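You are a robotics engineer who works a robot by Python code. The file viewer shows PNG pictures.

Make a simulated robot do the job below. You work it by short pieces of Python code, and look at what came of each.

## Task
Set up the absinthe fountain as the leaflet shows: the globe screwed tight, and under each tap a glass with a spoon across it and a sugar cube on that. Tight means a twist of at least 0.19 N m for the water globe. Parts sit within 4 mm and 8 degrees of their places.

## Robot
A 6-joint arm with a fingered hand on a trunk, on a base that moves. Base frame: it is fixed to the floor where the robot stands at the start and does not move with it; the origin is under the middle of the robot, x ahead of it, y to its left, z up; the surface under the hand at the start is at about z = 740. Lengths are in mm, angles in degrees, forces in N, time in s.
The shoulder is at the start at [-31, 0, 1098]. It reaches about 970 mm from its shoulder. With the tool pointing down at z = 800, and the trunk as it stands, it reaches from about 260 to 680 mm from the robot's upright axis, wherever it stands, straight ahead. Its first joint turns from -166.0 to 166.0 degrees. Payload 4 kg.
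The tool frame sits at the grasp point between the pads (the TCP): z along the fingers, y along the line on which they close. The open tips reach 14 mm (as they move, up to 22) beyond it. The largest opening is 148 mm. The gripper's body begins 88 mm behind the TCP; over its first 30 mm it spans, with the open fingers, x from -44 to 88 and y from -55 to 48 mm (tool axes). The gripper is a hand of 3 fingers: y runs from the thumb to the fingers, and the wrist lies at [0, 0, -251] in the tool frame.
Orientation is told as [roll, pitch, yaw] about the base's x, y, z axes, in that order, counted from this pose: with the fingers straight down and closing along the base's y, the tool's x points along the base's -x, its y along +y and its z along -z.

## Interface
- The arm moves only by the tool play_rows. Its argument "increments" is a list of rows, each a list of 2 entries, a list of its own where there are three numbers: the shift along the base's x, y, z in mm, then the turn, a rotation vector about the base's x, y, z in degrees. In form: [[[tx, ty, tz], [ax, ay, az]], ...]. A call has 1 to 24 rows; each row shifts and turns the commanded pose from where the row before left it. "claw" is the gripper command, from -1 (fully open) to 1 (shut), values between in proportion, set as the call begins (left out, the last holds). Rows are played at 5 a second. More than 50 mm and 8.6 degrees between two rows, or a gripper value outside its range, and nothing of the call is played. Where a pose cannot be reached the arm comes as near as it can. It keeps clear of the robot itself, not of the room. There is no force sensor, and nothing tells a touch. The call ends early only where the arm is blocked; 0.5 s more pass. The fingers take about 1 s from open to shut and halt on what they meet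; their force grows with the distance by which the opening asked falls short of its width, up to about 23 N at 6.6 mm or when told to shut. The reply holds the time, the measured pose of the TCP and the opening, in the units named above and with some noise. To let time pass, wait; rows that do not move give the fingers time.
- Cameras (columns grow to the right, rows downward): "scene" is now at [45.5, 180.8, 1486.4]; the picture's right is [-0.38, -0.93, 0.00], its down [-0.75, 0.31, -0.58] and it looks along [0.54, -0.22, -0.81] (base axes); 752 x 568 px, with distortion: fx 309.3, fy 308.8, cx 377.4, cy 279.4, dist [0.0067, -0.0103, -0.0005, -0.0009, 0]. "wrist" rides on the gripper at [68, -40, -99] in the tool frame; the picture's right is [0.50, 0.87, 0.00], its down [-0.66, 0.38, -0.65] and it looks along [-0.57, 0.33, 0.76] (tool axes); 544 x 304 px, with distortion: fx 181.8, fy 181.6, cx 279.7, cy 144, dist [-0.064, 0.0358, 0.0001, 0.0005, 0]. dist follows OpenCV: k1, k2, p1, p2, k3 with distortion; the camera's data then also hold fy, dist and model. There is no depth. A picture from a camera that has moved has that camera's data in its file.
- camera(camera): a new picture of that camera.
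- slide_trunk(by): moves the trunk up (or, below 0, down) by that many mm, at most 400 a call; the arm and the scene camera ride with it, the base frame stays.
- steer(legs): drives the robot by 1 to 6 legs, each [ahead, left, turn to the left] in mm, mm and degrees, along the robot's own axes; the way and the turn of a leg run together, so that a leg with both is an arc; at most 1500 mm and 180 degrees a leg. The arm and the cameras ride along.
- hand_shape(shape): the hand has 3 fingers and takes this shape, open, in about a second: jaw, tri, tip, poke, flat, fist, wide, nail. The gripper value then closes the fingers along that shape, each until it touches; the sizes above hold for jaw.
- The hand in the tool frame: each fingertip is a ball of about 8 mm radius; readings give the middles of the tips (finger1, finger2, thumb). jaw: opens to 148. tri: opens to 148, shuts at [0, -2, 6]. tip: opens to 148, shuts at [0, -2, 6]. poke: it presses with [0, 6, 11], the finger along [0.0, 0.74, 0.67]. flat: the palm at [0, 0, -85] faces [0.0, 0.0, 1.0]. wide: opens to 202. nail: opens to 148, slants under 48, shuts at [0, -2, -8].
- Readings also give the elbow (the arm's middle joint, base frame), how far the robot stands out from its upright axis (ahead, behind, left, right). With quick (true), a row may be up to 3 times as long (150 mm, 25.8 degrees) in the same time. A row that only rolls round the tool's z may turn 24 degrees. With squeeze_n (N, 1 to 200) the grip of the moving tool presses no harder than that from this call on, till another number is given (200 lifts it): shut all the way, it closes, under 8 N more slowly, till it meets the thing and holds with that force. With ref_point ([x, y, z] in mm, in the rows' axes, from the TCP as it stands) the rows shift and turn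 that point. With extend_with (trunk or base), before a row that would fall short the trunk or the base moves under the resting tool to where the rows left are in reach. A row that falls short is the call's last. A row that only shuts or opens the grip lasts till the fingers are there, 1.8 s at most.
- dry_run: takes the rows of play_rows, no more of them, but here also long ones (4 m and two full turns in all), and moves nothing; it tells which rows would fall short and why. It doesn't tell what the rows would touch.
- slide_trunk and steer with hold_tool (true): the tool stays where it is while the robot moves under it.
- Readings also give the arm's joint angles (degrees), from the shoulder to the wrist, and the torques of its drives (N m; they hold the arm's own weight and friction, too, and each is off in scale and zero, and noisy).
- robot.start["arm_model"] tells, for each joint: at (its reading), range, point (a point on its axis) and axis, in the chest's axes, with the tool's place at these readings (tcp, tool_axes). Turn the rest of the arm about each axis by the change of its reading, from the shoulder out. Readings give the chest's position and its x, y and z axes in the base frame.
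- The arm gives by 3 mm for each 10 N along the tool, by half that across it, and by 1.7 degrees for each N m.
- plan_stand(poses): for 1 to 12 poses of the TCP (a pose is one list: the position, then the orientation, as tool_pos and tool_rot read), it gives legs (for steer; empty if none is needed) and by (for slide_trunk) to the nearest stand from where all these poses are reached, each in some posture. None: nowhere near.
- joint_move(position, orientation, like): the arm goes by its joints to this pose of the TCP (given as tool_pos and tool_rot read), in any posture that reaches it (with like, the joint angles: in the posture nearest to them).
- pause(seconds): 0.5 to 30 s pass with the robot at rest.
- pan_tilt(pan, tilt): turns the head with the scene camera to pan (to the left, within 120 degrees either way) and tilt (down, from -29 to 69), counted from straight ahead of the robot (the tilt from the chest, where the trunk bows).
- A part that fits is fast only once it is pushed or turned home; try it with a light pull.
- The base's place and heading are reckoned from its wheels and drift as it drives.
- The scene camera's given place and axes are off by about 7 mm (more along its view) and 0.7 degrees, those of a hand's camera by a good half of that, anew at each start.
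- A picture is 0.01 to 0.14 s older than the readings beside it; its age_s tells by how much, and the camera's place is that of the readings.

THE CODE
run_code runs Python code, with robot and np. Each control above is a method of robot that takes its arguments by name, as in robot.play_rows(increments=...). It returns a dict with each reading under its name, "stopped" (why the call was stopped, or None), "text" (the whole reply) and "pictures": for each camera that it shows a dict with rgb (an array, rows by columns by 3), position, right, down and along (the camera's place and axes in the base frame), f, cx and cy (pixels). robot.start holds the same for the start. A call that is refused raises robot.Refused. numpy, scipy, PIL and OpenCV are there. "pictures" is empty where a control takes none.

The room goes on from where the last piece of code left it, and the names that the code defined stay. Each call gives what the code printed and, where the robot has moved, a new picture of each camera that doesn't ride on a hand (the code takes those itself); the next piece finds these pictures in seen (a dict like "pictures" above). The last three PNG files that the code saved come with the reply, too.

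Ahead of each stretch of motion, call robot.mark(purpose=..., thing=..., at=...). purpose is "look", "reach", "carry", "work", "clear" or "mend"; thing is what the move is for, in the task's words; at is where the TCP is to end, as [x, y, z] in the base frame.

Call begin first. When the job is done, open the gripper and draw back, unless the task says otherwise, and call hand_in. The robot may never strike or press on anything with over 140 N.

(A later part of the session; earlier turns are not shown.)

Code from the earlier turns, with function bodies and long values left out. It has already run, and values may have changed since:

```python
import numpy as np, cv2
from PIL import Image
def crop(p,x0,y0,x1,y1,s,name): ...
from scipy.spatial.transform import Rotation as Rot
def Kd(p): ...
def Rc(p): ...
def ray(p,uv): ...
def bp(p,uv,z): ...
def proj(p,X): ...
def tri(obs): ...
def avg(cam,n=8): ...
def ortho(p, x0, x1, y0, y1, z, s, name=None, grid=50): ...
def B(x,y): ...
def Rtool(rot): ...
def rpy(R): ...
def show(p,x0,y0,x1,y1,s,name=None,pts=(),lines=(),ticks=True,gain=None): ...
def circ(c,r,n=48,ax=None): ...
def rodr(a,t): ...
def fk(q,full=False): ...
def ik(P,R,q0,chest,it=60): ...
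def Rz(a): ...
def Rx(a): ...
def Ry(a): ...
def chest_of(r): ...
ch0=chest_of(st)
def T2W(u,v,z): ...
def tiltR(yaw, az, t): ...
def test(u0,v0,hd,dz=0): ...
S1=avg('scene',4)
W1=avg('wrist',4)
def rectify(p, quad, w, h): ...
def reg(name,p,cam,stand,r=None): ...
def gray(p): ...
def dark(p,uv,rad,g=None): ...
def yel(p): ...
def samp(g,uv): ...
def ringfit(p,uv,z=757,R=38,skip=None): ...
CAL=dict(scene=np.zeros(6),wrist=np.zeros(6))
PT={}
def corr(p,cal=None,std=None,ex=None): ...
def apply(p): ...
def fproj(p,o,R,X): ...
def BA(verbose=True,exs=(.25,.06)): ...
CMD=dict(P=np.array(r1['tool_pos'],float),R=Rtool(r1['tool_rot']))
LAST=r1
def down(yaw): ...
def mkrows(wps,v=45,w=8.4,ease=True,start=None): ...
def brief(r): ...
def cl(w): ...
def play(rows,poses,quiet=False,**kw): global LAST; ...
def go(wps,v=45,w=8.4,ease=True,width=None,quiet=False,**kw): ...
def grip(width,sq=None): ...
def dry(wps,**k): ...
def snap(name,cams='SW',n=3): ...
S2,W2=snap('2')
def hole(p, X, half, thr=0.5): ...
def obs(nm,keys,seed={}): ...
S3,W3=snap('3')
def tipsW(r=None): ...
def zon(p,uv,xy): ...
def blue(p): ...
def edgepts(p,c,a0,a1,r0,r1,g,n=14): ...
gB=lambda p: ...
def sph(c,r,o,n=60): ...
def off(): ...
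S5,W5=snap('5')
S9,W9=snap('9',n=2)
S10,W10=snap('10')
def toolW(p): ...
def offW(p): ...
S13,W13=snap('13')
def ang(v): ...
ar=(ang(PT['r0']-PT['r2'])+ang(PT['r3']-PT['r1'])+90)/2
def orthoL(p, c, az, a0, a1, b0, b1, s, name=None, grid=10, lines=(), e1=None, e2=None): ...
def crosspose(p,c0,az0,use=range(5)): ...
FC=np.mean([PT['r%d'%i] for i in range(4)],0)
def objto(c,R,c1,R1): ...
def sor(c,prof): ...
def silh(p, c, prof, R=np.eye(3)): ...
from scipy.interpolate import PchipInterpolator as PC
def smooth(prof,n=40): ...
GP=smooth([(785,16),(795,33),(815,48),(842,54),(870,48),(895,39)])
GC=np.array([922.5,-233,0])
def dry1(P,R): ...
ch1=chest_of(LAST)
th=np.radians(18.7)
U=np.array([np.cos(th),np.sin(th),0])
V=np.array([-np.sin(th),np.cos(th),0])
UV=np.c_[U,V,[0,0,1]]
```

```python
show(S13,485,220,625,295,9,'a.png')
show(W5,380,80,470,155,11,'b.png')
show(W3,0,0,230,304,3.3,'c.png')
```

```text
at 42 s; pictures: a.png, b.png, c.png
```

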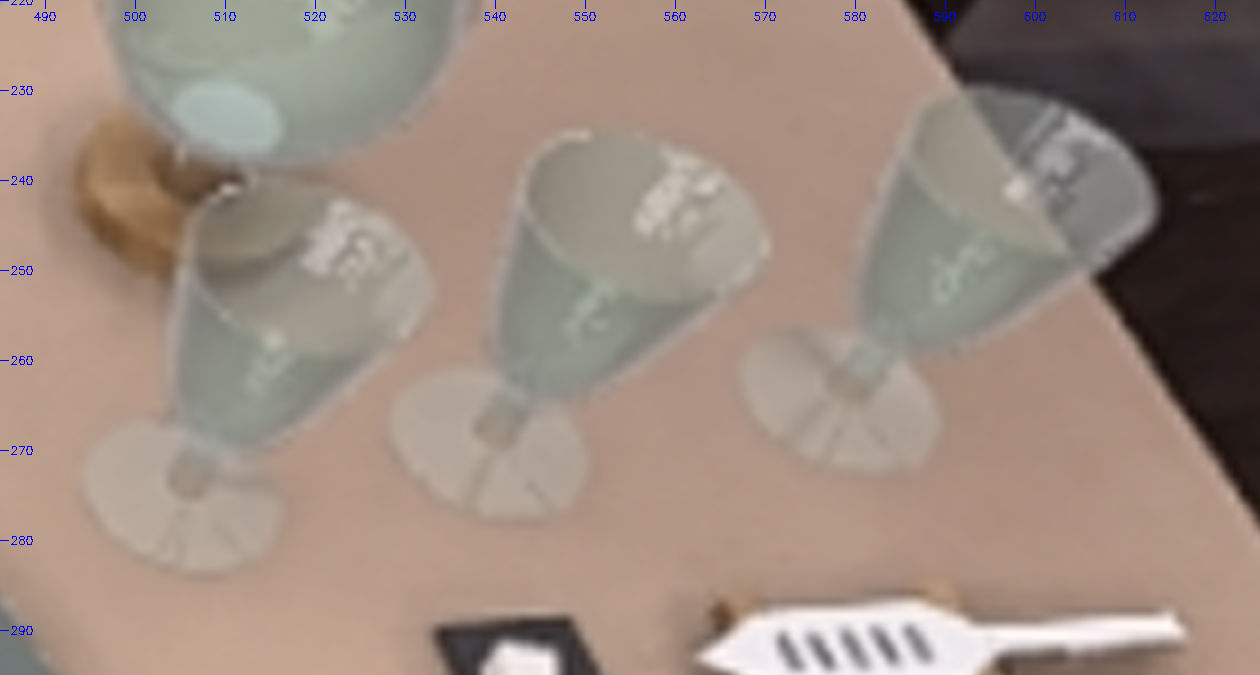

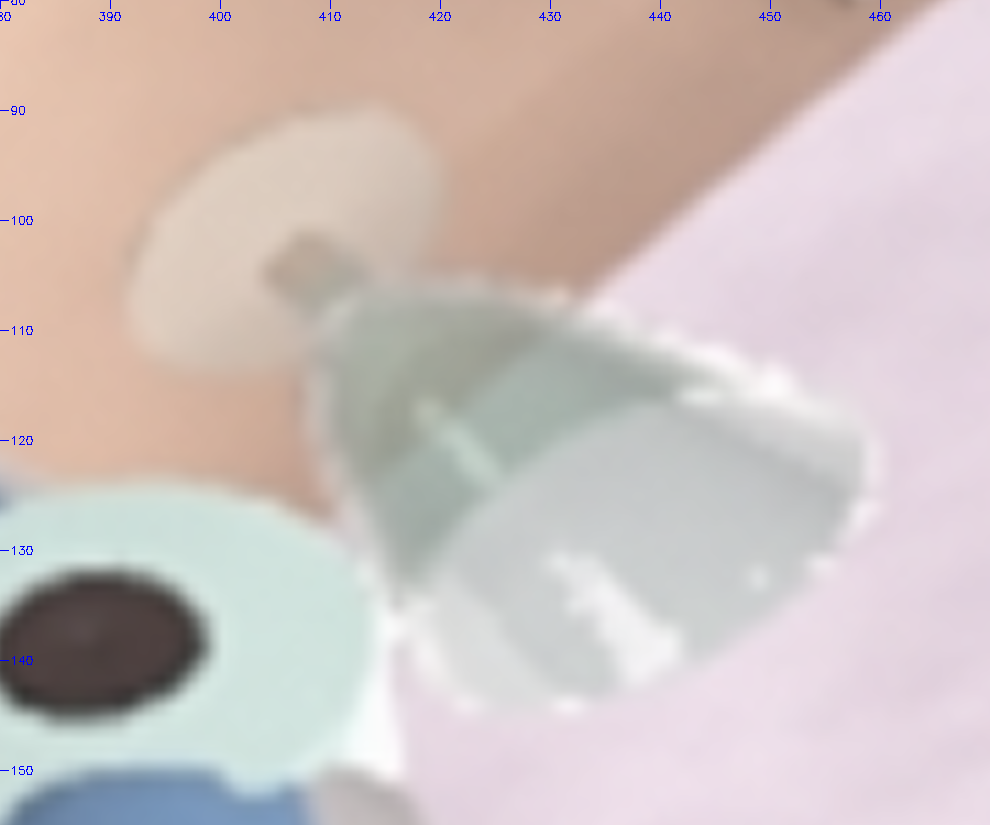

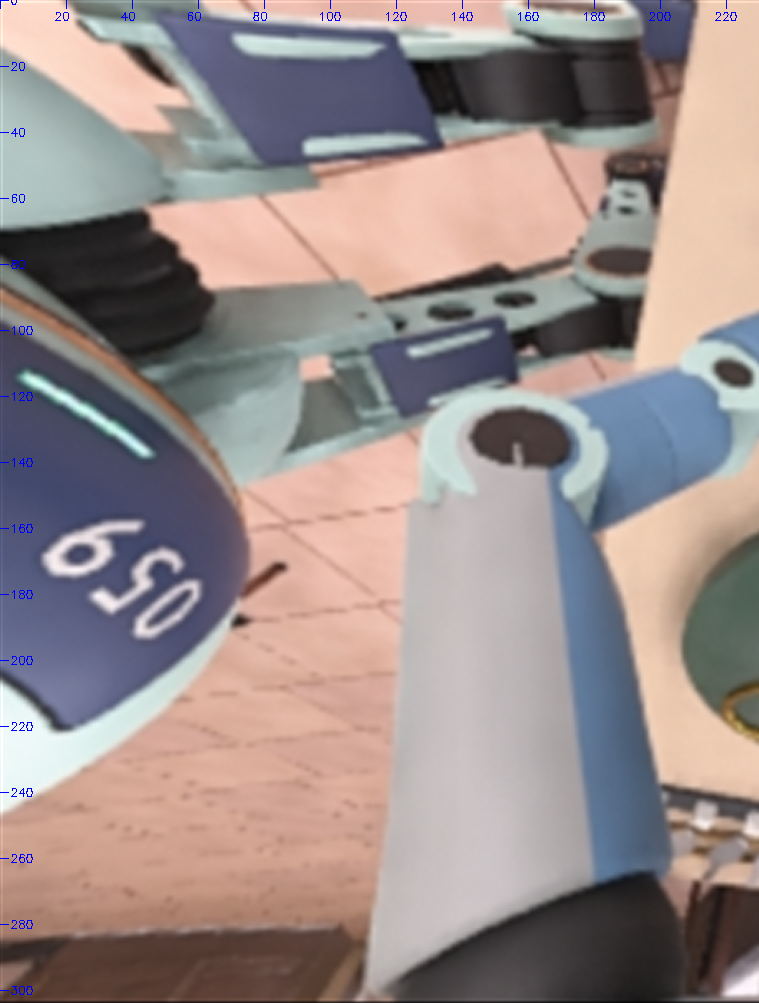

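```python
def T(*o):
    X,e=tri(o);return X,X@UV,[x.tolist() for x in e]
print('block2',T((S1,(266,331.7)),(W1,(361.7,121.7)),(W2,(464.3,34.5))))
print('block1',T((S1,(263,352.7)),(W1,(383.3,108.5))))
print('block3',T((S1,(269,312.6)),(W1,(342.8,133.3))))
print('block4',T((S1,(271.3,294.8)),(W1,(324.7,144.3))))
print('handle2',T((S1,(276.4,328.3)),(W1,(357,118.3)),(W2,(445.7,43))))
print('spout2',T((S1,(291.5,334.8)),(W1,(347.3,101.5)),(W2,(405,42))))
print('valve2',T((S1,(277.8,332.5)),(W2,(438.5,40.5))))
print('gA foot',T((W5,(407,103.7)),(S5,(417.6,226.3))),'rim',T((W5,(438.5,130.3)),(S5,(421,200.7))))
for n,f,rm in [('B',(505.5,274),(519.6,249.7)),('C',(539.4,268.5),(556.6,244)),('D',(578.3,263.5),(599.5,239.8))]:
    X=bp(S13,f,743);print(n,X,X@UV,zon(S13,rm,X[:2]))
print('spoon',[bp(S10,q,752)@UV for q in [(562.5,293),(616.3,289.7),(580,292.3),(587,342.3),(646.3,337.7),(607,341)]])
print('cubes',[bp(S1,q,754)@UV for q in [(543.5,294.7),(552.3,307.2),(559,323),(563.3,338.7)]])
v=ray(W3,[(75,165),(60,200),(20,235),(50,115),(62,88),(88,120)]);o=W3['position'];b=np.array([231.5,-183.1,0])
for d in v:
    t=-((o-b)@Rz(35.6))[1]/(d@Rz(35.6))[1];print('trunk',(o+t*d-b)@Rz(35.6))
```

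```text
block2 (array([418.66, 356.81, 788.74]), array([510.96, 203.74, 788.74]), [[0.1, 0.1], [-0.0, 0.1], [0.1, 0.0]])
block1 (array([366.22, 338.77, 789.01]), array([455.5 , 203.47, 789.01]), [[0.0, 0.0], [-0.0, 0.0]])
block3 (array([469.54, 372.58, 790.89]), array([564.21, 202.37, 790.89]), [[0.1, 0.2], [-0.0, 0.2]])
block4 (array([522.52, 392.14, 789.07]), array([620.66, 203.92, 789.07]), [[0.1, 0.2], [-0.1, 0.2]])
handle2 (array([429.03, 331.54, 799.9 ]), array([512.68, 176.49, 799.9 ]), [[-0.4, 0.0], [0.3, -0.5], [-0.7, 1.3]])
spout2 (array([436.62, 303.14, 762.55]), array([510.76, 147.15, 762.55]), [[-0.1, 0.1], [0.1, -0.1], [-0.2, 0.4]])
valve2 (array([426.21, 329.92, 786.28]), array([509.48, 175.85, 786.28]), [[-0.2, -0.5], [-0.4, -1.0]])
gA foot (array([916.04,  58.07, 753.64]), array([ 886.31, -238.69,  753.64]), [[-0.4, -0.1], [-0.1, -0.2]]) rim (array([897.92,  57.04, 875.35]), array([ 868.81, -233.86,  875.35]), [[0.1, 0.3], [-0.1, 0.1]])
B [ 789.7  -233.49  743.  ] [ 673.15 -474.36  743.  ] (np.float64(854.1615347021248), np.float64(-1.5584949582772345))
C [ 836.59 -333.51  743.  ] [ 685.5  -584.12  743.  ] (np.float64(853.759259814252), np.float64(-1.041437092797221))
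D [ 886.39 -451.03  743.  ] [ 694.99 -711.41  743.  ] (np.float64(851.4393789838351), np.float64(-3.164106438635001))
spoon [array([ 587.36, -609.37,  752.  ]), array([ 586.  , -768.46,  752.  ]), array([ 585.7 , -660.17,  752.  ]), array([ 435.45, -607.44,  752.  ]), array([ 435.25, -767.39,  752.  ]), array([ 434.77, -660.52,  752.  ])]
cubes [array([ 584.56, -551.88,  754.  ]), array([ 542.63, -559.92,  754.  ]), array([ 493.76, -557.77,  754.  ]), array([ 448.83, -549.73,  754.  ])]
trunk [ 99.13   0.   792.79]
trunk [123.7   -0.   840.55]
trunk [125.56   0.   874.08]
trunk [ -7.52   0.   698.23]
trunk [-61.38   0.   612.85]
trunk [ 44.96   0.   700.03]
at 42 s; pictures: none, as the robot has not moved
```

```python
def leanR(az,t,face):
    # hand leans out toward azimuth az by t; face: 'x' = camera side outward, 't' = thumb outward
    return tiltR(az+180 if face=='x' else az+90,az,t)
def armclear(q,ch,F):
    p,r,pts,axs=fk(q,True);cp,cR=ch
    Q=cp+pts@cR.T
    sh,el,e2,wr=Q[1],Q[2],Q[3],Q[4]
    best=1e9
    for a,b,ra,rb in [(sh,el,62,68),(el,e2,65,52),(e2,wr,52,50)]:
        t=np.linspace(0,1,15)[:,None];X=a+(b-a)*t;rad=ra+(rb-ra)*t[:,0]
        d1=np.linalg.norm(X-[F[0],F[1],1050],axis=1)-64
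        d2=np.linalg.norm(X-[F[0],F[1],1122],axis=1)-16
        best=min(best,(np.minimum(d1,d2)-rad).min())
    return best
def ikfree(P,R,ch):
    cp,cR=ch;w=(np.array(P)-R[:,2]*251-cp)@cR;b=np.degrees(np.arctan2(w[1],w[0]-30))
    best=None
    for j6 in(-120,0,120):
        q,e=ik(P,R,[-b,25,0,95,0,50,j6],ch,40)
        if best is None or e<best[1]: best=(q,e)
        if e<.1: break
    return best
Fw=np.array([FC[0],FC[1],0]);AZ=[ar+90*k for k in range(4)]
def plan(u0,v0,hd=40,only=None):
    o=T2W(u0,v0,0);ch=(o+Rz(hd)@(ch0[0]-[0.8,-2.9,0]),Rz(hd)@ch0[1]);L={}
    bw=lambda P:ang(P-o)
    for n,P in dict(globe=GC+[0,0,849],globeup=GC+[0,0,930],lid=np.array([931,-84,787.]),top=Fw+[0,0,1160]).items(): L[n]=(P,down(bw(P)-60))
    for n,u in dict(tap1=455,tap4=621).items(): L[n]=(T2W(u,160,787),leanR(-71.3,22,'x'))
    for n,P in dict(gA=T2W(890,-238,840),gB=T2W(673,-474,840),gD=T2W(695,-711,840)).items(): L[n]=(P,leanR(bw(P)+180,28,'t'))
    for n,u in dict(sp1=435,sp4=586).items(): L[n]=(T2W(u,-725,758),down(bw(T2W(u,-725,0))-60))
    for k,az in enumerate(AZ):
        e=Rz(az)[:,0]
        L['t%d'%k]=(Fw+e*90+[0,0,965],leanR(az,22,'x'))
        L['g%d'%k]=(Fw+e*100+[0,0,860],leanR(az,28,'t'))
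        L['go%d'%k]=(Fw+e*185+[0,0,895],leanR(az,28,'t'))
    out=[]
    for n,(P,R) in L.items():
        q,e=ikfree(P,R,ch);c=armclear(q,ch,Fw)
        if e>.5 or q[3]<32 or q[3]>141 or (c<30 and n not in('globe','globeup')): out.append('%s(e%.0f el%.0f cl%.0f)'%(n,e,q[3],c))
    print(u0,v0,out)
for u0 in (160,185,210):
    for v0 in (-150,-250,-320,-400,-470): plan(u0,v0)
```

```text
160 -150 ['globe(e34 el2 cl4)', 'globeup(e34 el30 cl65)', 'lid(e35 el2 cl-86)', 'gA(e0 el65 cl27)', 'sp4(e8 el23 cl147)', 'g1(e0 el145 cl106)', 'go1(e48 el147 cl192)', 'go3(e0 el14 cl1)']
160 -250 ['globe(e0 el28 cl56)', 'globeup(e0 el22 cl70)', 'lid(e15 el22 cl-36)', 'tap4(e10 el82 cl165)', 'gA(e0 el67 cl11)', 'go1(e0 el141 cl196)', 'go2(e0 el142 cl196)']
160 -320 ['lid(e5 el17 cl-16)', 'gA(e0 el65 cl8)', 'go0(e0 el32 cl41)', 'g2(e0 el144 cl106)', 'go2(e23 el147 cl194)']
160 -400 ['lid(e4 el16 cl15)', 'gA(e0 el60 cl12)', 'go0(e23 el22 cl8)', 't2(e7 el139 cl122)', 'g2(e0 el146 cl106)', 'go2(e87 el147 cl182)']
160 -470 ['lid(e13 el21 cl46)', 'tap4(e16 el22 cl59)', 'gA(e0 el52 cl17)', 'g0(e0 el40 cl-5)', 'go0(e56 el22 cl-1)', 'g2(e0 el144 cl106)', 'go2(e107 el147 cl170)']
185 -150 ['globe(e14 el22 cl10)', 'globeup(e18 el2 cl5)', 'lid(e13 el22 cl-67)', 'sp4(e0 el28 cl138)', 't1(e0 el143 cl122)', 'g1(e23 el147 cl100)', 'go1(e91 el147 cl193)']
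185 -250 ['lid(e0 el33 cl-22)', 'tap4(e20 el87 cl168)', 'gA(e0 el75 cl26)', 'g1(e0 el143 cl106)', 'go1(e0 el144 cl196)', 'g2(e0 el143 cl106)', 'go2(e0 el145 cl196)']
185 -320 ['lid(e0 el39 cl11)', 'tap1(e2 el104 cl203)', 'gA(e0 el73 cl23)', 't2(e0 el142 cl122)', 'g2(e10 el147 cl104)', 'go2(e62 el147 cl194)']
185 -400 ['gA(e0 el69 cl26)', 'go0(e3 el9 cl-26)', 't2(e16 el143 cl122)', 'g2(e35 el147 cl94)', 'go2(e136 el147 cl182)']
185 -470 ['tap4(e0 el22 cl49)', 'g0(e0 el51 cl9)', 'go0(e36 el22 cl-10)', 'g2(e18 el147 cl99)', 'go2(e161 el147 cl166)']
210 -150 ['globe(e0 el31 cl17)', 'globeup(e0 el25 cl37)', 'lid(e0 el33 cl-56)', 't1(e0 el147 cl122)', 'g1(e71 el147 cl92)', 'go1(e133 el147 cl200)']
210 -250 ['lid(e0 el48 cl1)', 'tap4(e32 el92 cl169)', 't1(e0 el142 cl122)', 'g1(e0 el146 cl106)', 'go1(e0 el147 cl196)', 't2(e0 el142 cl122)', 'g2(e0 el147 cl106)', 'go2(e6 el147 cl196)']
210 -320 ['tap1(e22 el107 cl203)', 't2(e0 el146 cl122)', 'g2(e57 el147 cl95)', 'go2(e100 el147 cl199)']
210 -400 ['go0(e0 el38 cl20)', 't2(e22 el147 cl122)', 'g2(e86 el147 cl81)', 'go2(e186 el147 cl188)']
210 -470 ['g0(e2 el60 cl21)', 'go0(e18 el24 cl-16)', 't2(e0 el145 cl122)', 'g2(e66 el147 cl80)', 'go2(e219 el147 cl172)']
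at 42 s; pictures: none, as the robot has not moved
```

```python
robot.mark(purpose='clear',thing='cross',at=[CMD['P'][0],CMD['P'][1],1000])
grip(112)
W22=snap('22','W',2)
c5,R5,e=crosspose(W22,[FC[0],FC[1],953],ar,use=[1,2,3,4]);print(c5,Rot.from_matrix(R5).as_euler('xyz',degrees=True),e)
P=CMD['P'].copy()
wps=[(P+[0,0,45],None,35),([760,-150,1000],tiltR(-30,176,4)),([905,-231,930],tiltR(-30,176,8))]
dry(wps+[([922.5,-233,880],tiltR(-30,176,2)),([922.5,-233,849],down(-30))])
for w in wps[1:]+[([922.5,-233,880],tiltR(-30,176,2)),([922.5,-233,849],down(-30))]: print(ik(w[0],w[1],[30,50,0,60,0,60,-60],ch1,200))
show(W22,170,10,400,200,5,'a.png',lines=[circ([*FC[:2],z],r_) for z,r_ in ((762,40),(968,4))])
```

```text
t 43.8 pos [619.0, -68.4, 950.9] rot [2.9, 2.4, -26.1] err [ 0.89  0.5  -1.09] [-0.22 -0.27  0.06] w 113.1  
  tips [[55.1, 32.4, 6.0], [-55.7, 32.4, 5.4], [0.0, -64.0, 5.9]] q [21.2, 13.6, 0.0, 115.8, 10.4, 42.8, -56.6] tau [0.88, -14.04, -0.41, -5.32, -0.01, 0.1, -0.09]
[621.4  -60.42 950.96] [-0.12  0.1  63.71] 0.05194149663729968
every row is in reach
fingertips at the last pose, as now bent (base frame): [[892.0, -176.0, 843.0], [987.0, -232.0, 843.0], [891.0, -288.0, 843.0]]
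(array([ 32.  ,  23.71,   0.  ,  90.18,   5.04,  54.7 , -58.55]), np.float64(0.0005539203796436315))
(array([ 39.26,  49.52,   0.  ,  55.69,   6.27,  60.01, -65.54]), np.float64(0.005088017119424318))
(array([ 38.99,  64.57,   0.  ,  33.08,   5.76,  73.5 , -64.35]), np.float64(0.009980582873874698))
(array([ 38.76,  71.25,   0.  ,  24.31,   5.67,  77.55, -63.9 ]), np.float64(0.015215531007649162))
at 44 s; pictures: scene, a.png
```

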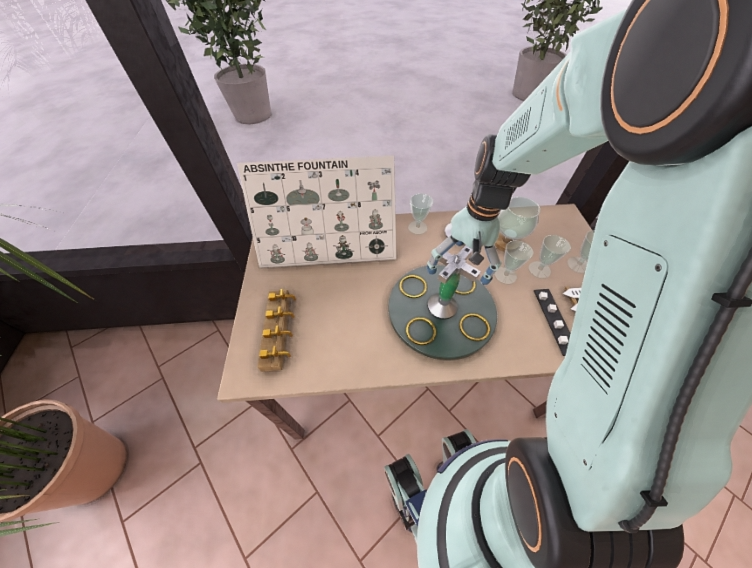

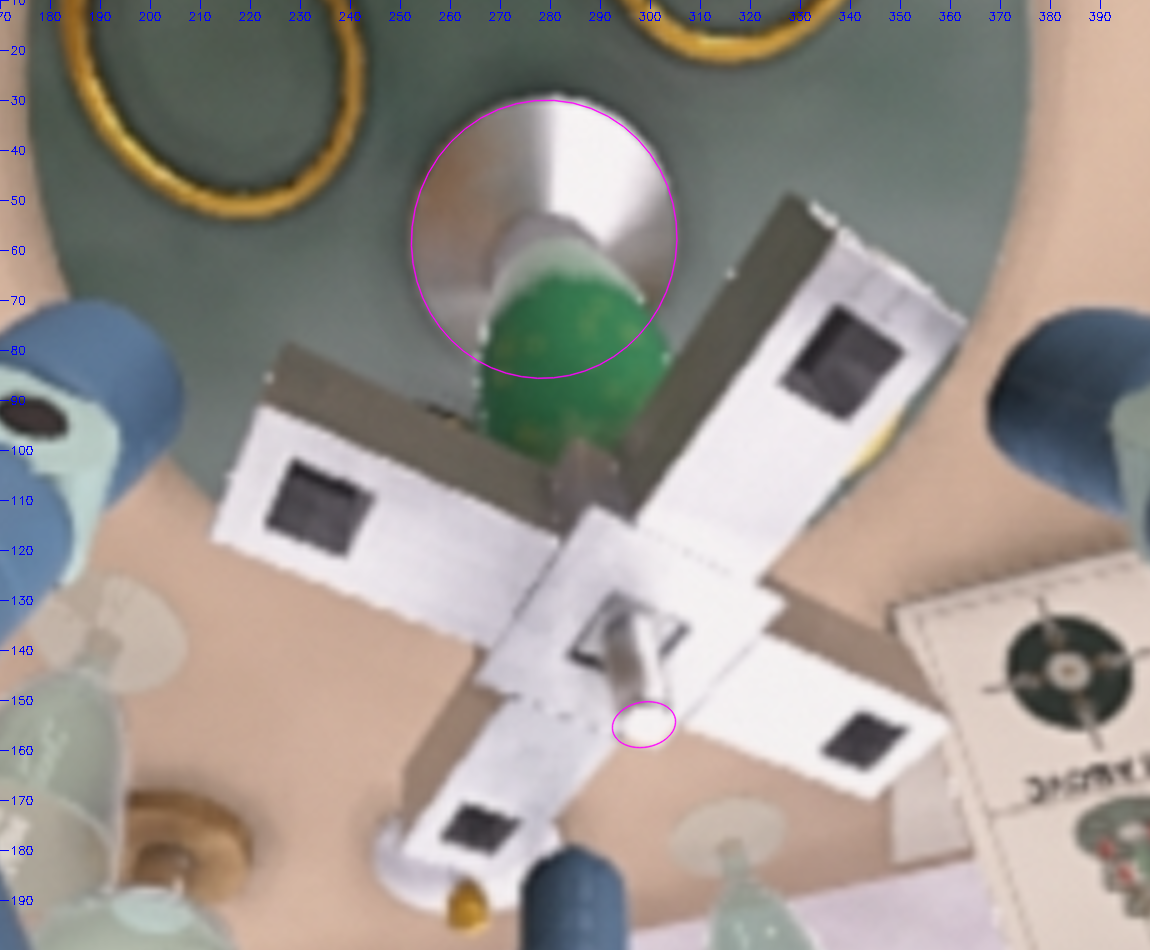

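```python
XZ=951.5
robot.mark(purpose='reach',thing='water globe',at=[922.5,-233,849])
go(wps,width=148)
S23,W23=snap('23')
GP=smooth([(783,17),(795,35),(815,50),(843,56.5),(870,51),(893,43)])
L=sor(GC,[(740,40),(752,40),(752,14),(785,17),(893,43)])
show(W23,0,0,544,304,2.5,'a.png',lines=L+silh(W23,GC,GP))
show(S23,470,170,570,270,9,'b.png',lines=L+silh(S23,GC,GP),pts=list(tipsW()))
```

```text
t 46.4 pos [906.5, -230.9, 930.5] rot [3.6, -7.1, -30.0] err [1.5 0.1 0.5] [0.11 0.04 0.23] w 147.7  
  tips [[70.6, 41.3, 5.7], [-71.3, 41.2, 6.7], [0.4, -82.0, 5.7]] q [39.2, 49.8, 0.0, 55.2, 6.3, 60.3, -65.6] tau [3.22, -23.11, -0.66, -7.31, -0.02, -0.1, -0.11]
at 46 s; pictures: scene, a.png, b.png
```

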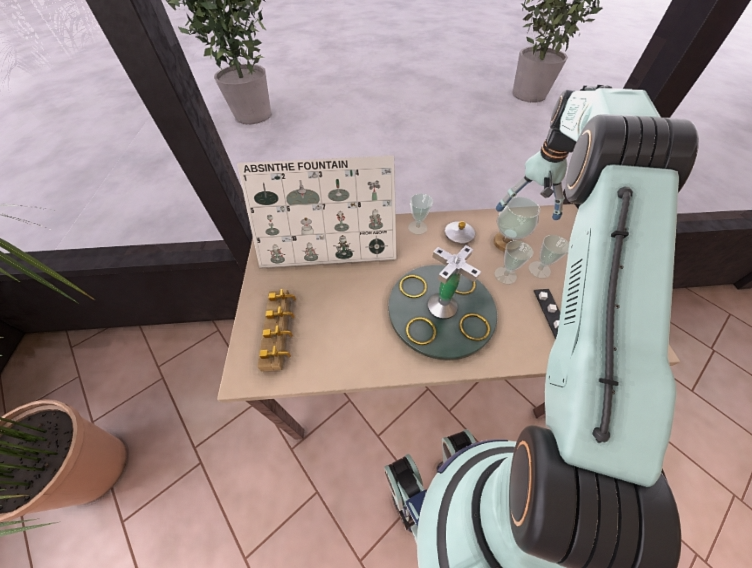

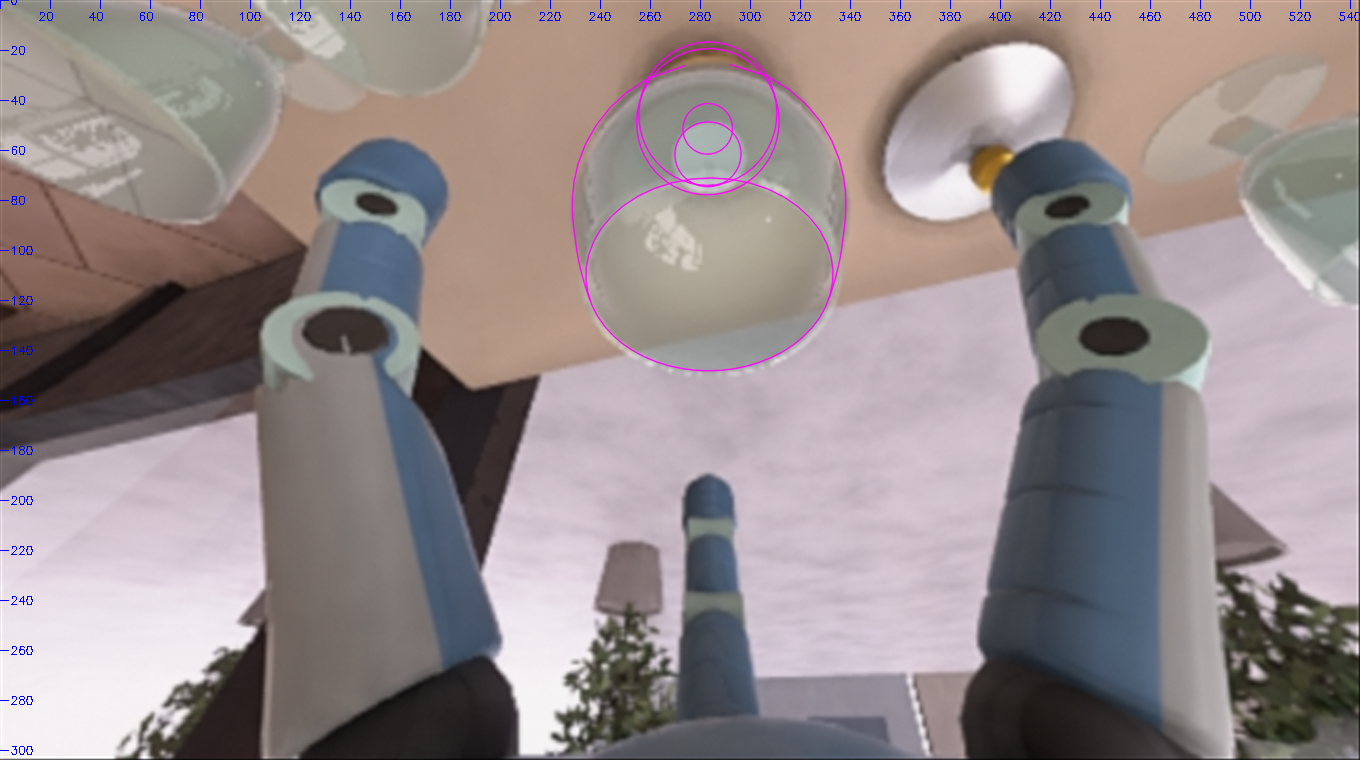

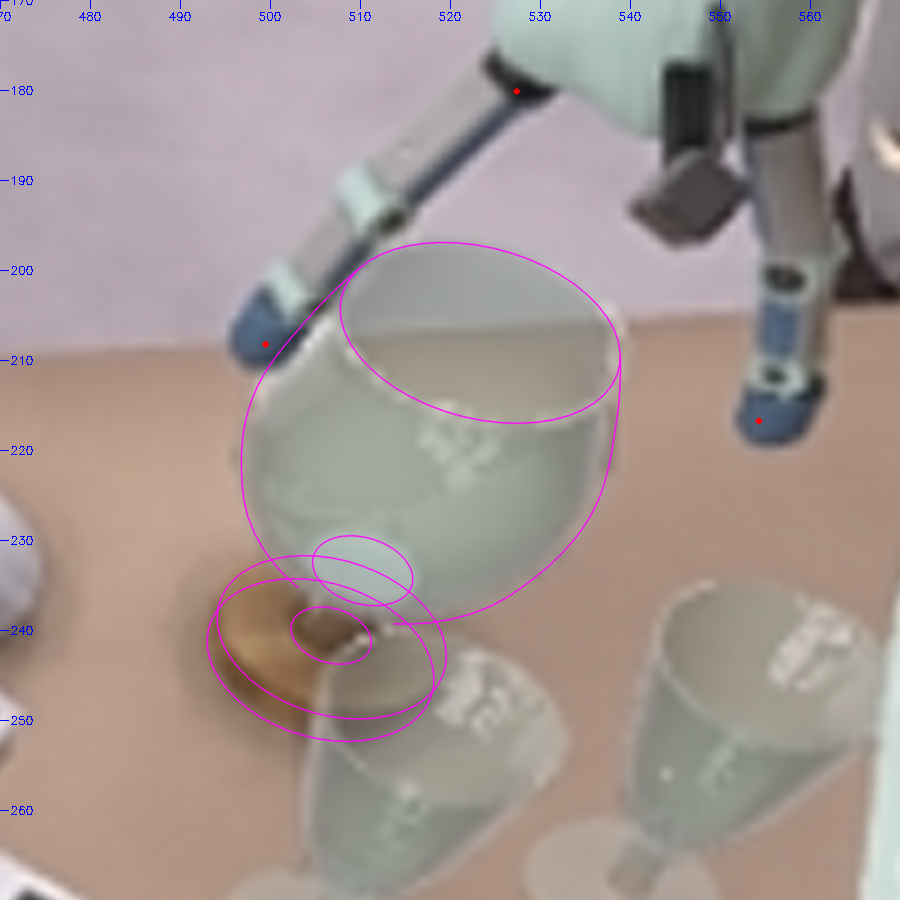

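```python
GC=np.array([923.2,-233.3,0]);Rg=down(-30)
tg=GC+[0,0,848]-Rg@[-.3,.5,0]-[1.2,0,0]
go([([tg[0]-5,tg[1],890],tiltR(-30,176,4),22),(tg,Rg,16)],w=3)
W24=snap('24','W',1);print(offW(W24))
grip(0,8)
S25,W25=snap('25',n=2)
L=sor(GC,[(740,40),(752,14),(785,17),(893,43)])
show(W24,110,0,460,290,3.2,'a.png',lines=L+silh(W24,GC,GP))
show(W25,110,0,460,290,3.2,'b.png',lines=L+silh(W25,GC,GP))
```

```text
t 48.0 pos [923.0, -232.9, 848.4] rot [0.1, -0.2, -29.8] err [1.51 0.68 0.4 ] [-0.01 -0.22  0.2 ] w 147.7  
  tips [[70.6, 41.3, 5.7], [-71.3, 41.2, 6.7], [0.4, -82.0, 5.7]] q [38.7, 70.6, 0.0, 25.9, 5.7, 76.5, -64.1] tau [2.69, -25.17, -0.47, -6.94, -0.11, 0.09, -0.04]
[ 0.22  0.76 -1.28]
t 50.8 pos [923.1, -232.9, 848.2] rot [0.1, -0.2, -29.8] err [1.61 0.68 0.2 ] [-0.01 -0.22  0.2 ] w 106.2  
  tips [[53.5, 29.7, 6.4], [-51.9, 29.8, 5.9], [-0.6, -61.5, 4.6]] q [38.7, 70.5, 0.0, 25.9, 5.7, 76.4, -64.1] tau [2.85, -25.07, -0.7, -6.94, -0.23, 0.17, -0.08]
at 51 s; pictures: scene, a.png, b.png
```

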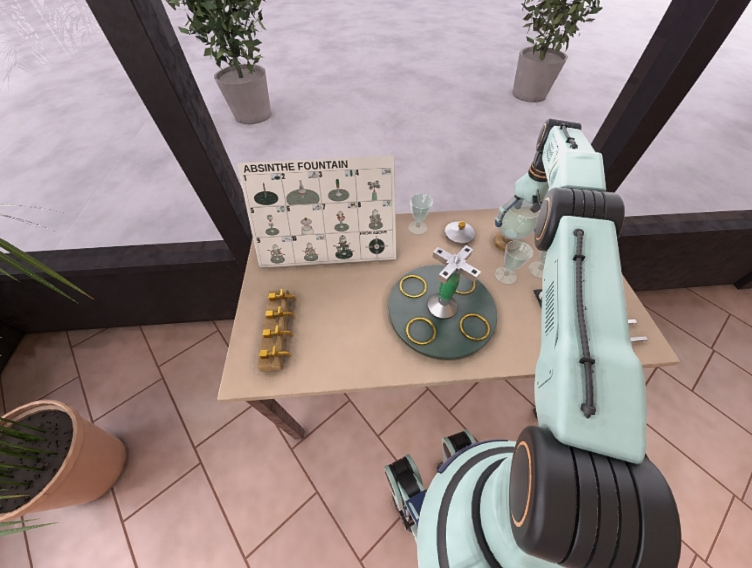

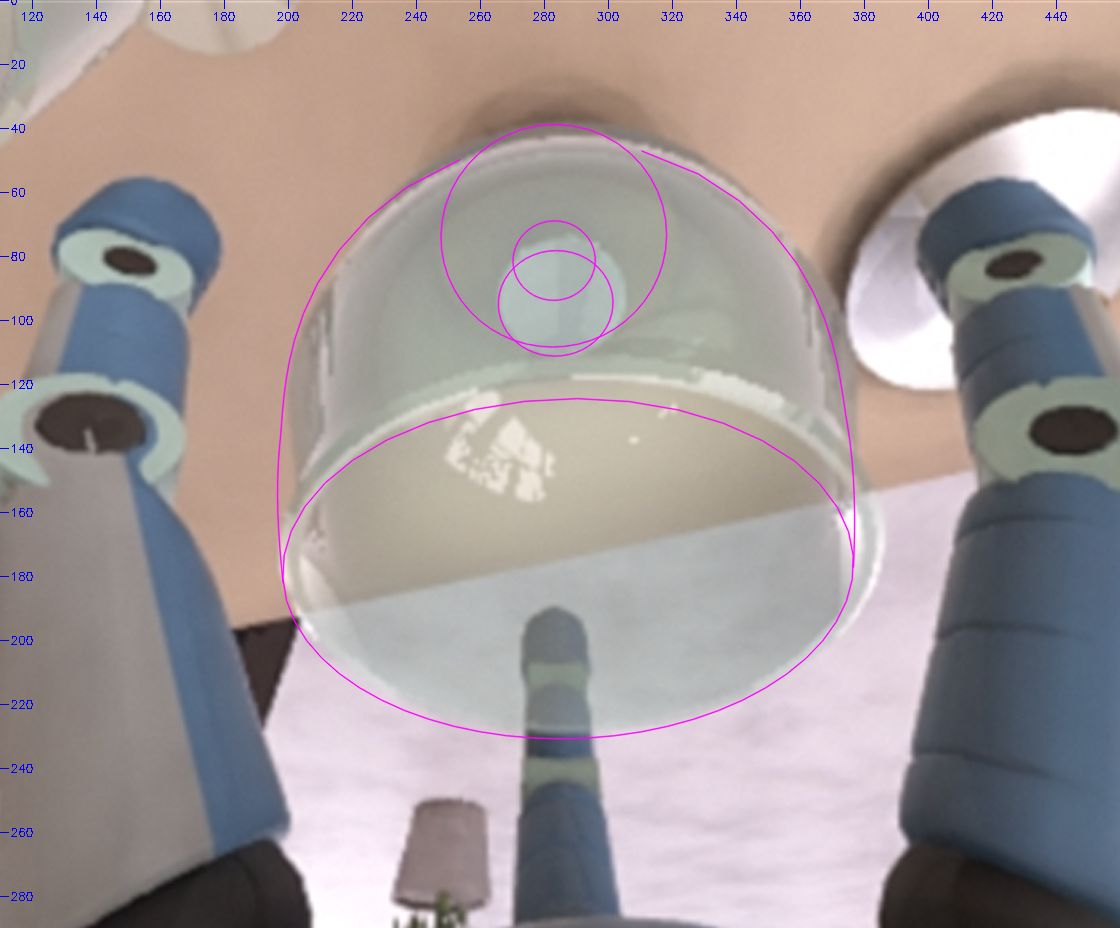

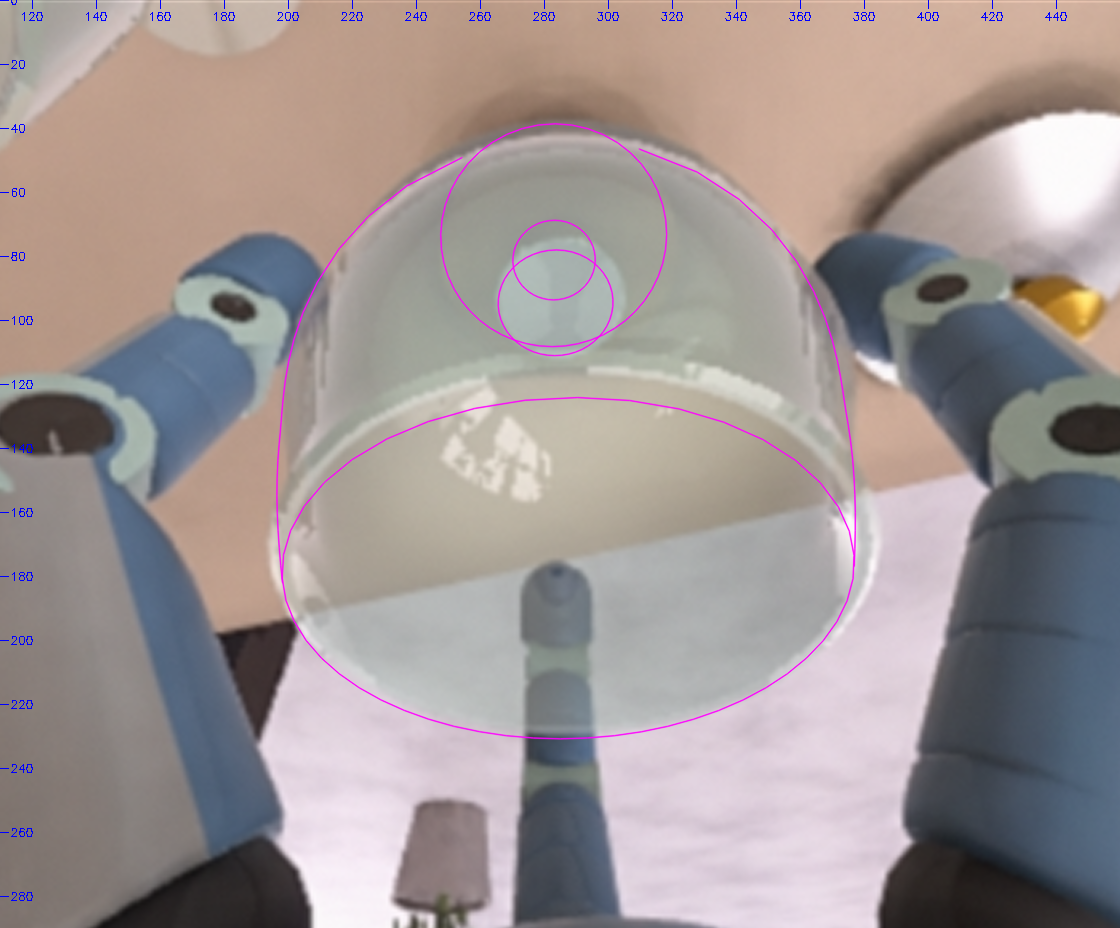

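```python
robot.mark(purpose='carry',thing='water globe onto the stud',at=[FC[0],FC[1],1060])
P=CMD['P'].copy()
go([(P+[0,0,36],None,10)])
S26,W26=snap('26',n=2)
show(W26,110,0,460,290,3.2,'a.png',lines=sor(GC,[(740,40)]))
show(S26,470,170,570,270,9,'b.png',lines=sor(GC,[(740,40)]))
```

```text
t 52.1 pos [922.9, -233.5, 882.9] rot [0.1, -0.2, -29.8] err [ 1.41  0.08 -1.1 ] [-0.01 -0.22  0.2 ] w 105.5  
  tips [[53.5, 29.7, 6.4], [-51.2, 29.4, 6.1], [-0.5, -62.6, 6.4]] q [38.9, 68.7, 0.0, 23.8, 5.7, 80.3, -63.9] tau [3.21, -26.73, -0.2, -8.76, -0.06, 0.16, -0.1]
at 52 s; pictures: scene, a.png, b.png
```

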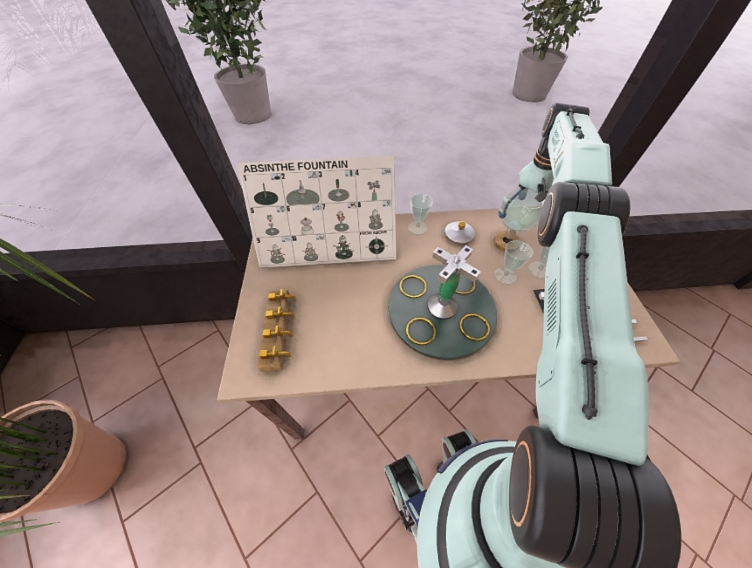

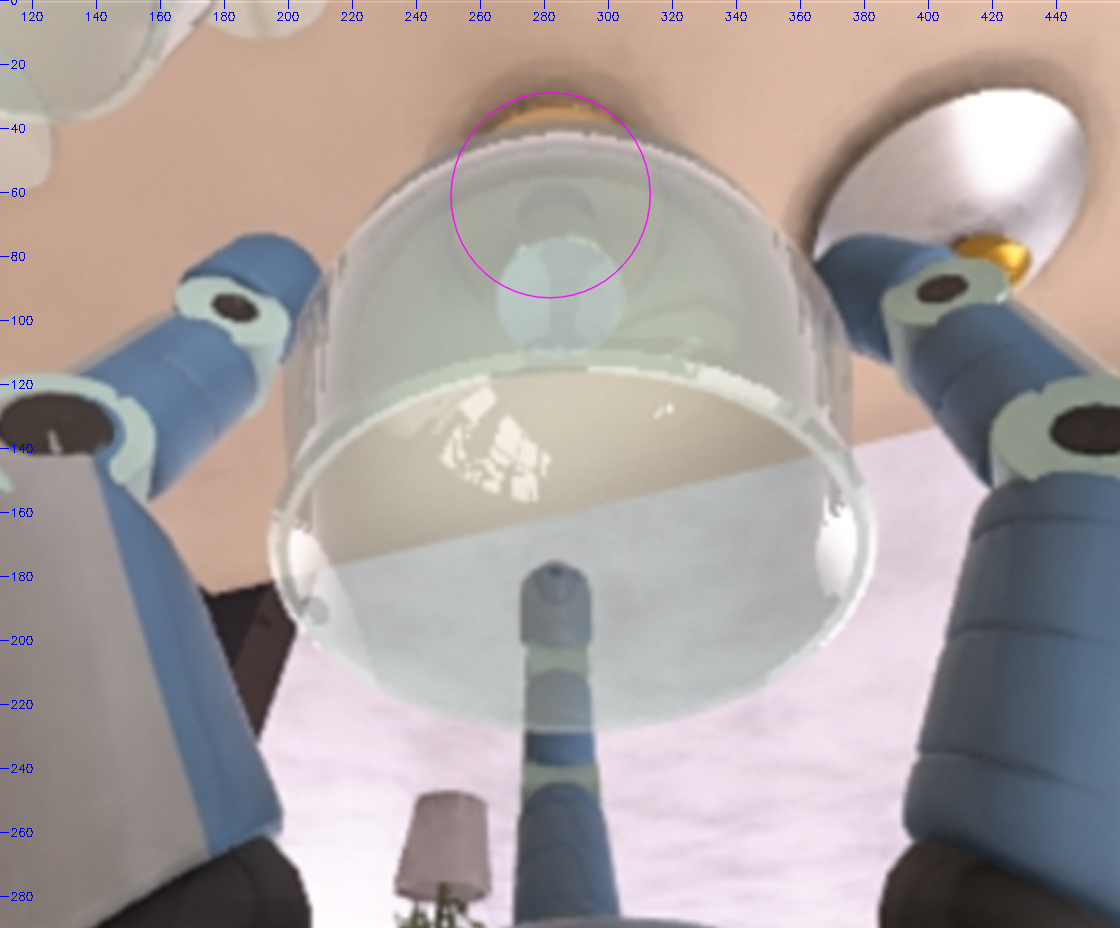

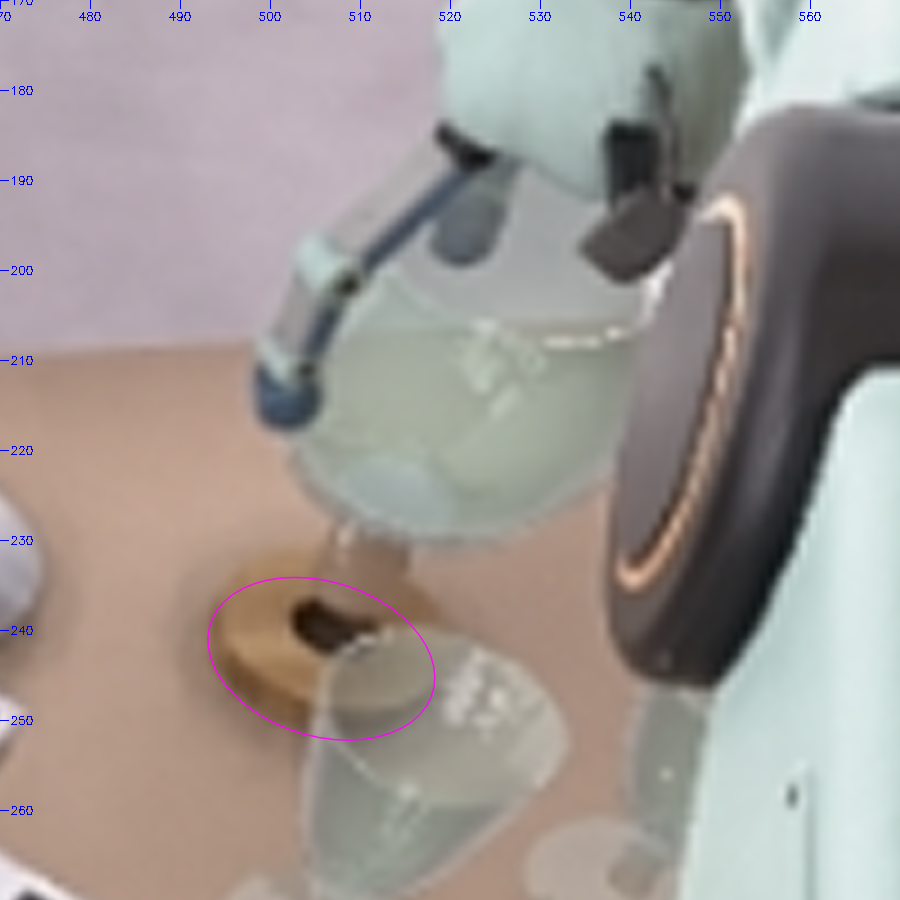

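```python
wps=[([915,-226,925],tiltR(-24,176,2),30),([880,-190,1000],tiltR(-10,176,2)),([770,-125,1085],down(30)),([680,-85,1098],down(65)),([FC[0]-1.2,FC[1]-.6,1092],down(86),25)]
dry(wps)
go(wps,v=40)
S27,W27=snap('27')
show(W27,110,0,460,290,3.2,'a.png',lines=[circ([*FC[:2],z],r_) for z,r_ in ((762,40),(967,4))])
show(S27,425,185,510,290,10,'b.png',lines=[circ([*FC[:2],z],r_) for z,r_ in ((967,4),(984,14),(1020,14))])
```

```text
every row is in reach
fingertips at the last pose, as now bent (base frame): [[587.0, -111.0, 1086.0], [595.0, -6.0, 1086.0], [683.0, -64.0, 1086.0]]
t 56.0 pos [621.2, -60.2, 1090.6] rot [0.0, 0.1, 86.1] err [ 0.92  0.94 -1.4 ] [-0.1   0.01  0.1 ] w 105.4  
  tips [[53.5, 29.7, 6.4], [-51.5, 29.5, 6.0], [-0.2, -61.3, 5.8]] q [19.1, 3.1, 0.0, 104.2, 3.1, 64.5, -160.7] tau [0.96, -13.78, -0.46, -8.08, -0.07, 0.14, -0.03]
at 56 s; pictures: scene, a.png, b.png
```

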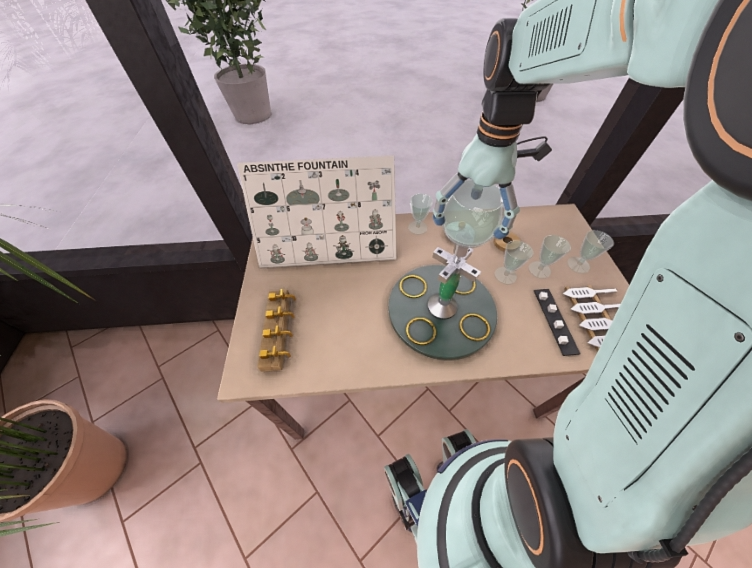

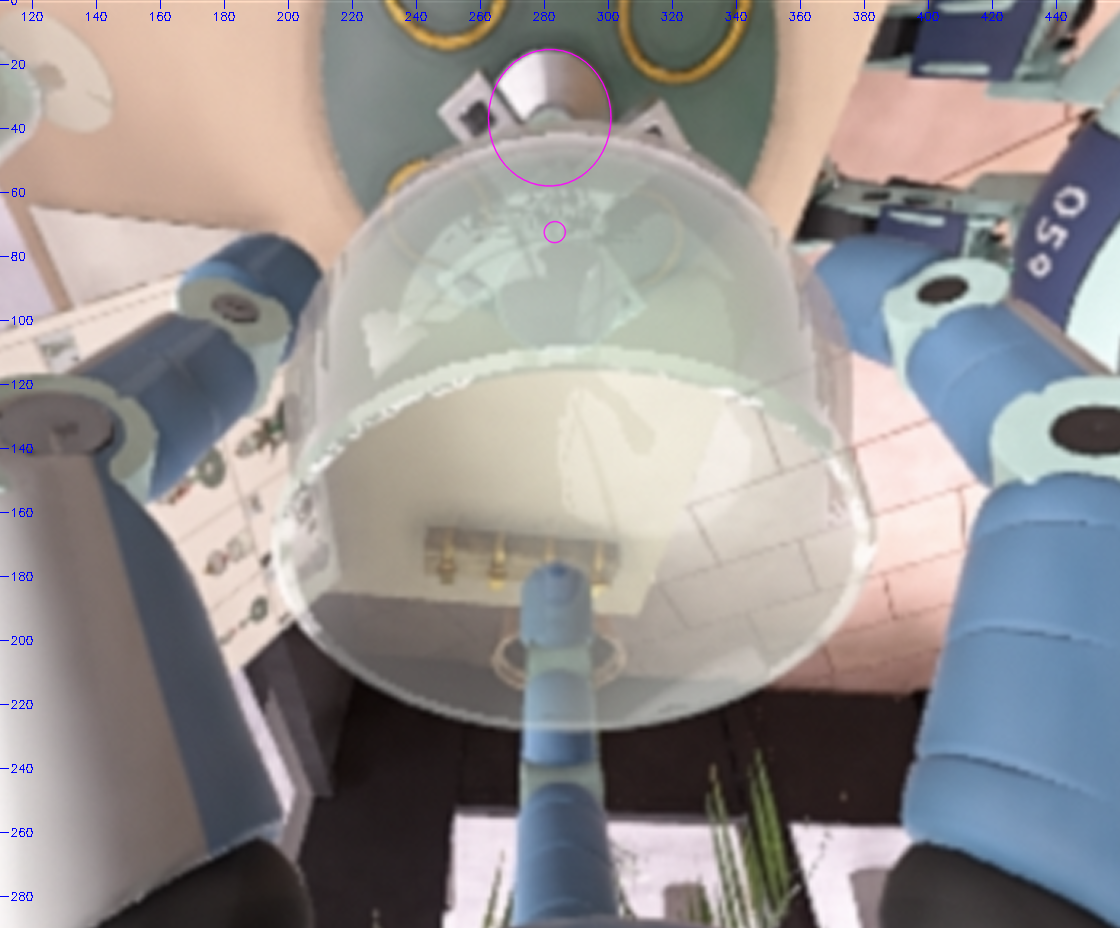

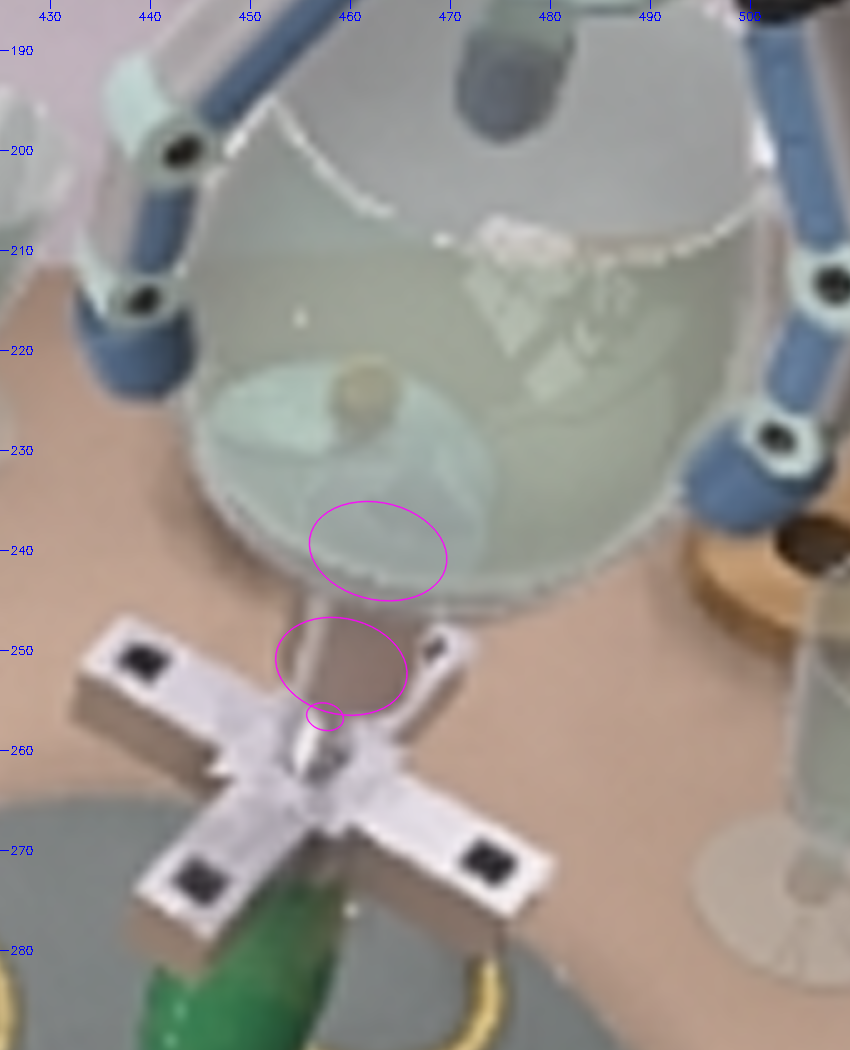

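```python
obs('W27',['r2','r3']);obs('S27',['r0','r1','r2'])
obs('W22',['r1','r2']);obs('W21',['r1','r2'])
BA(False,exs=(.6,.08));FC=np.mean([PT['r%d'%i] for i in range(4)],0);print(FC,CAL,W27['ex'])
S27b=snap('27b','S',6);S27b['ex']=S27['ex'];apply(S27b);W27b=snap('27b','W',6);W27b['ex']=W27['ex'];apply(W27b)
def side(p,c,a0,a1,z0,z1,s,name=None,grid=5,lines=()):
    d=np.array(c[:2])-p['position'][:2];d/=np.linalg.norm(d);e1=[d[1],-d[0],0]
    print('right dir',e1)
    return orthoL(p,[c[0],c[1],0],0,a0,a1,z0,z1,s,name,grid,lines,e1=e1,e2=[0,0,1])
side(S27b,FC,-35,35,940,1030,11,'a.png')
im=orthoL(W27b,[FC[0],FC[1],1027],116-90,-35,35,-35,35,12,None,5,lines=[circ([0,0,0],19)[:,:2]])
Image.fromarray(np.clip((im.astype(float)-130)*3.5,0,255).astype(np.uint8)).save('b.png')
orthoL(W27b,[FC[0],FC[1],1135],116-90,-55,55,-55,55,8,'c.png',10,lines=[circ([0,0,0],44)[:,:2]])
```

```text
W27 r2 (array([323.49,   2.12]), np.float64(35.447398410613886), 30, np.float64(0.11441293747726926))
W27 r3 (array([248.15, -10.48]), np.float64(35.563972566228465), 16, np.float64(0.10576828768149382))
S27 r0 (array([412.62, 285.68]), np.float64(35.666294624713686), 60, np.float64(0.17063403977361966))
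S27 r1 (array([420.5 , 330.27]), np.float64(35.65441587419612), 60, np.float64(0.14636152884373216))
S27 r2 (array([474.22, 326.31]), np.float64(35.7852639069634), 60, np.float64(0.16968257291636513))
W22 r1 (array([319.3, -15.1]), np.float64(35.9308284952009), 18, np.float64(0.09281362079436355))
W22 r2 (array([213.47,  22.16]), np.float64(35.53569575918757), 40, np.float64(0.1309533755828372))
W21 r1 (array([318.99, -15.42]), np.float64(35.88294258174021), 18, np.float64(0.08234253149151403))
W21 r2 (array([213.37,  21.79]), np.float64(35.52871297845401), 40, np.float64(0.13516410499483444))
[621.51 -60.22 761.66] {'scene': array([-10.29,   3.99,  -6.01,   0.47,  -0.63,  -0.49]), 'wrist': array([-4.62,  0.12,  1.05, -0.35,  0.07,  0.01])} [ 0.09  0.   -0.04  0.    0.    0.02]
right dir [np.float64(-0.12558819912579014), np.float64(-0.9920824583875782), 0]
at 56 s; pictures: a.png, b.png, c.png
```

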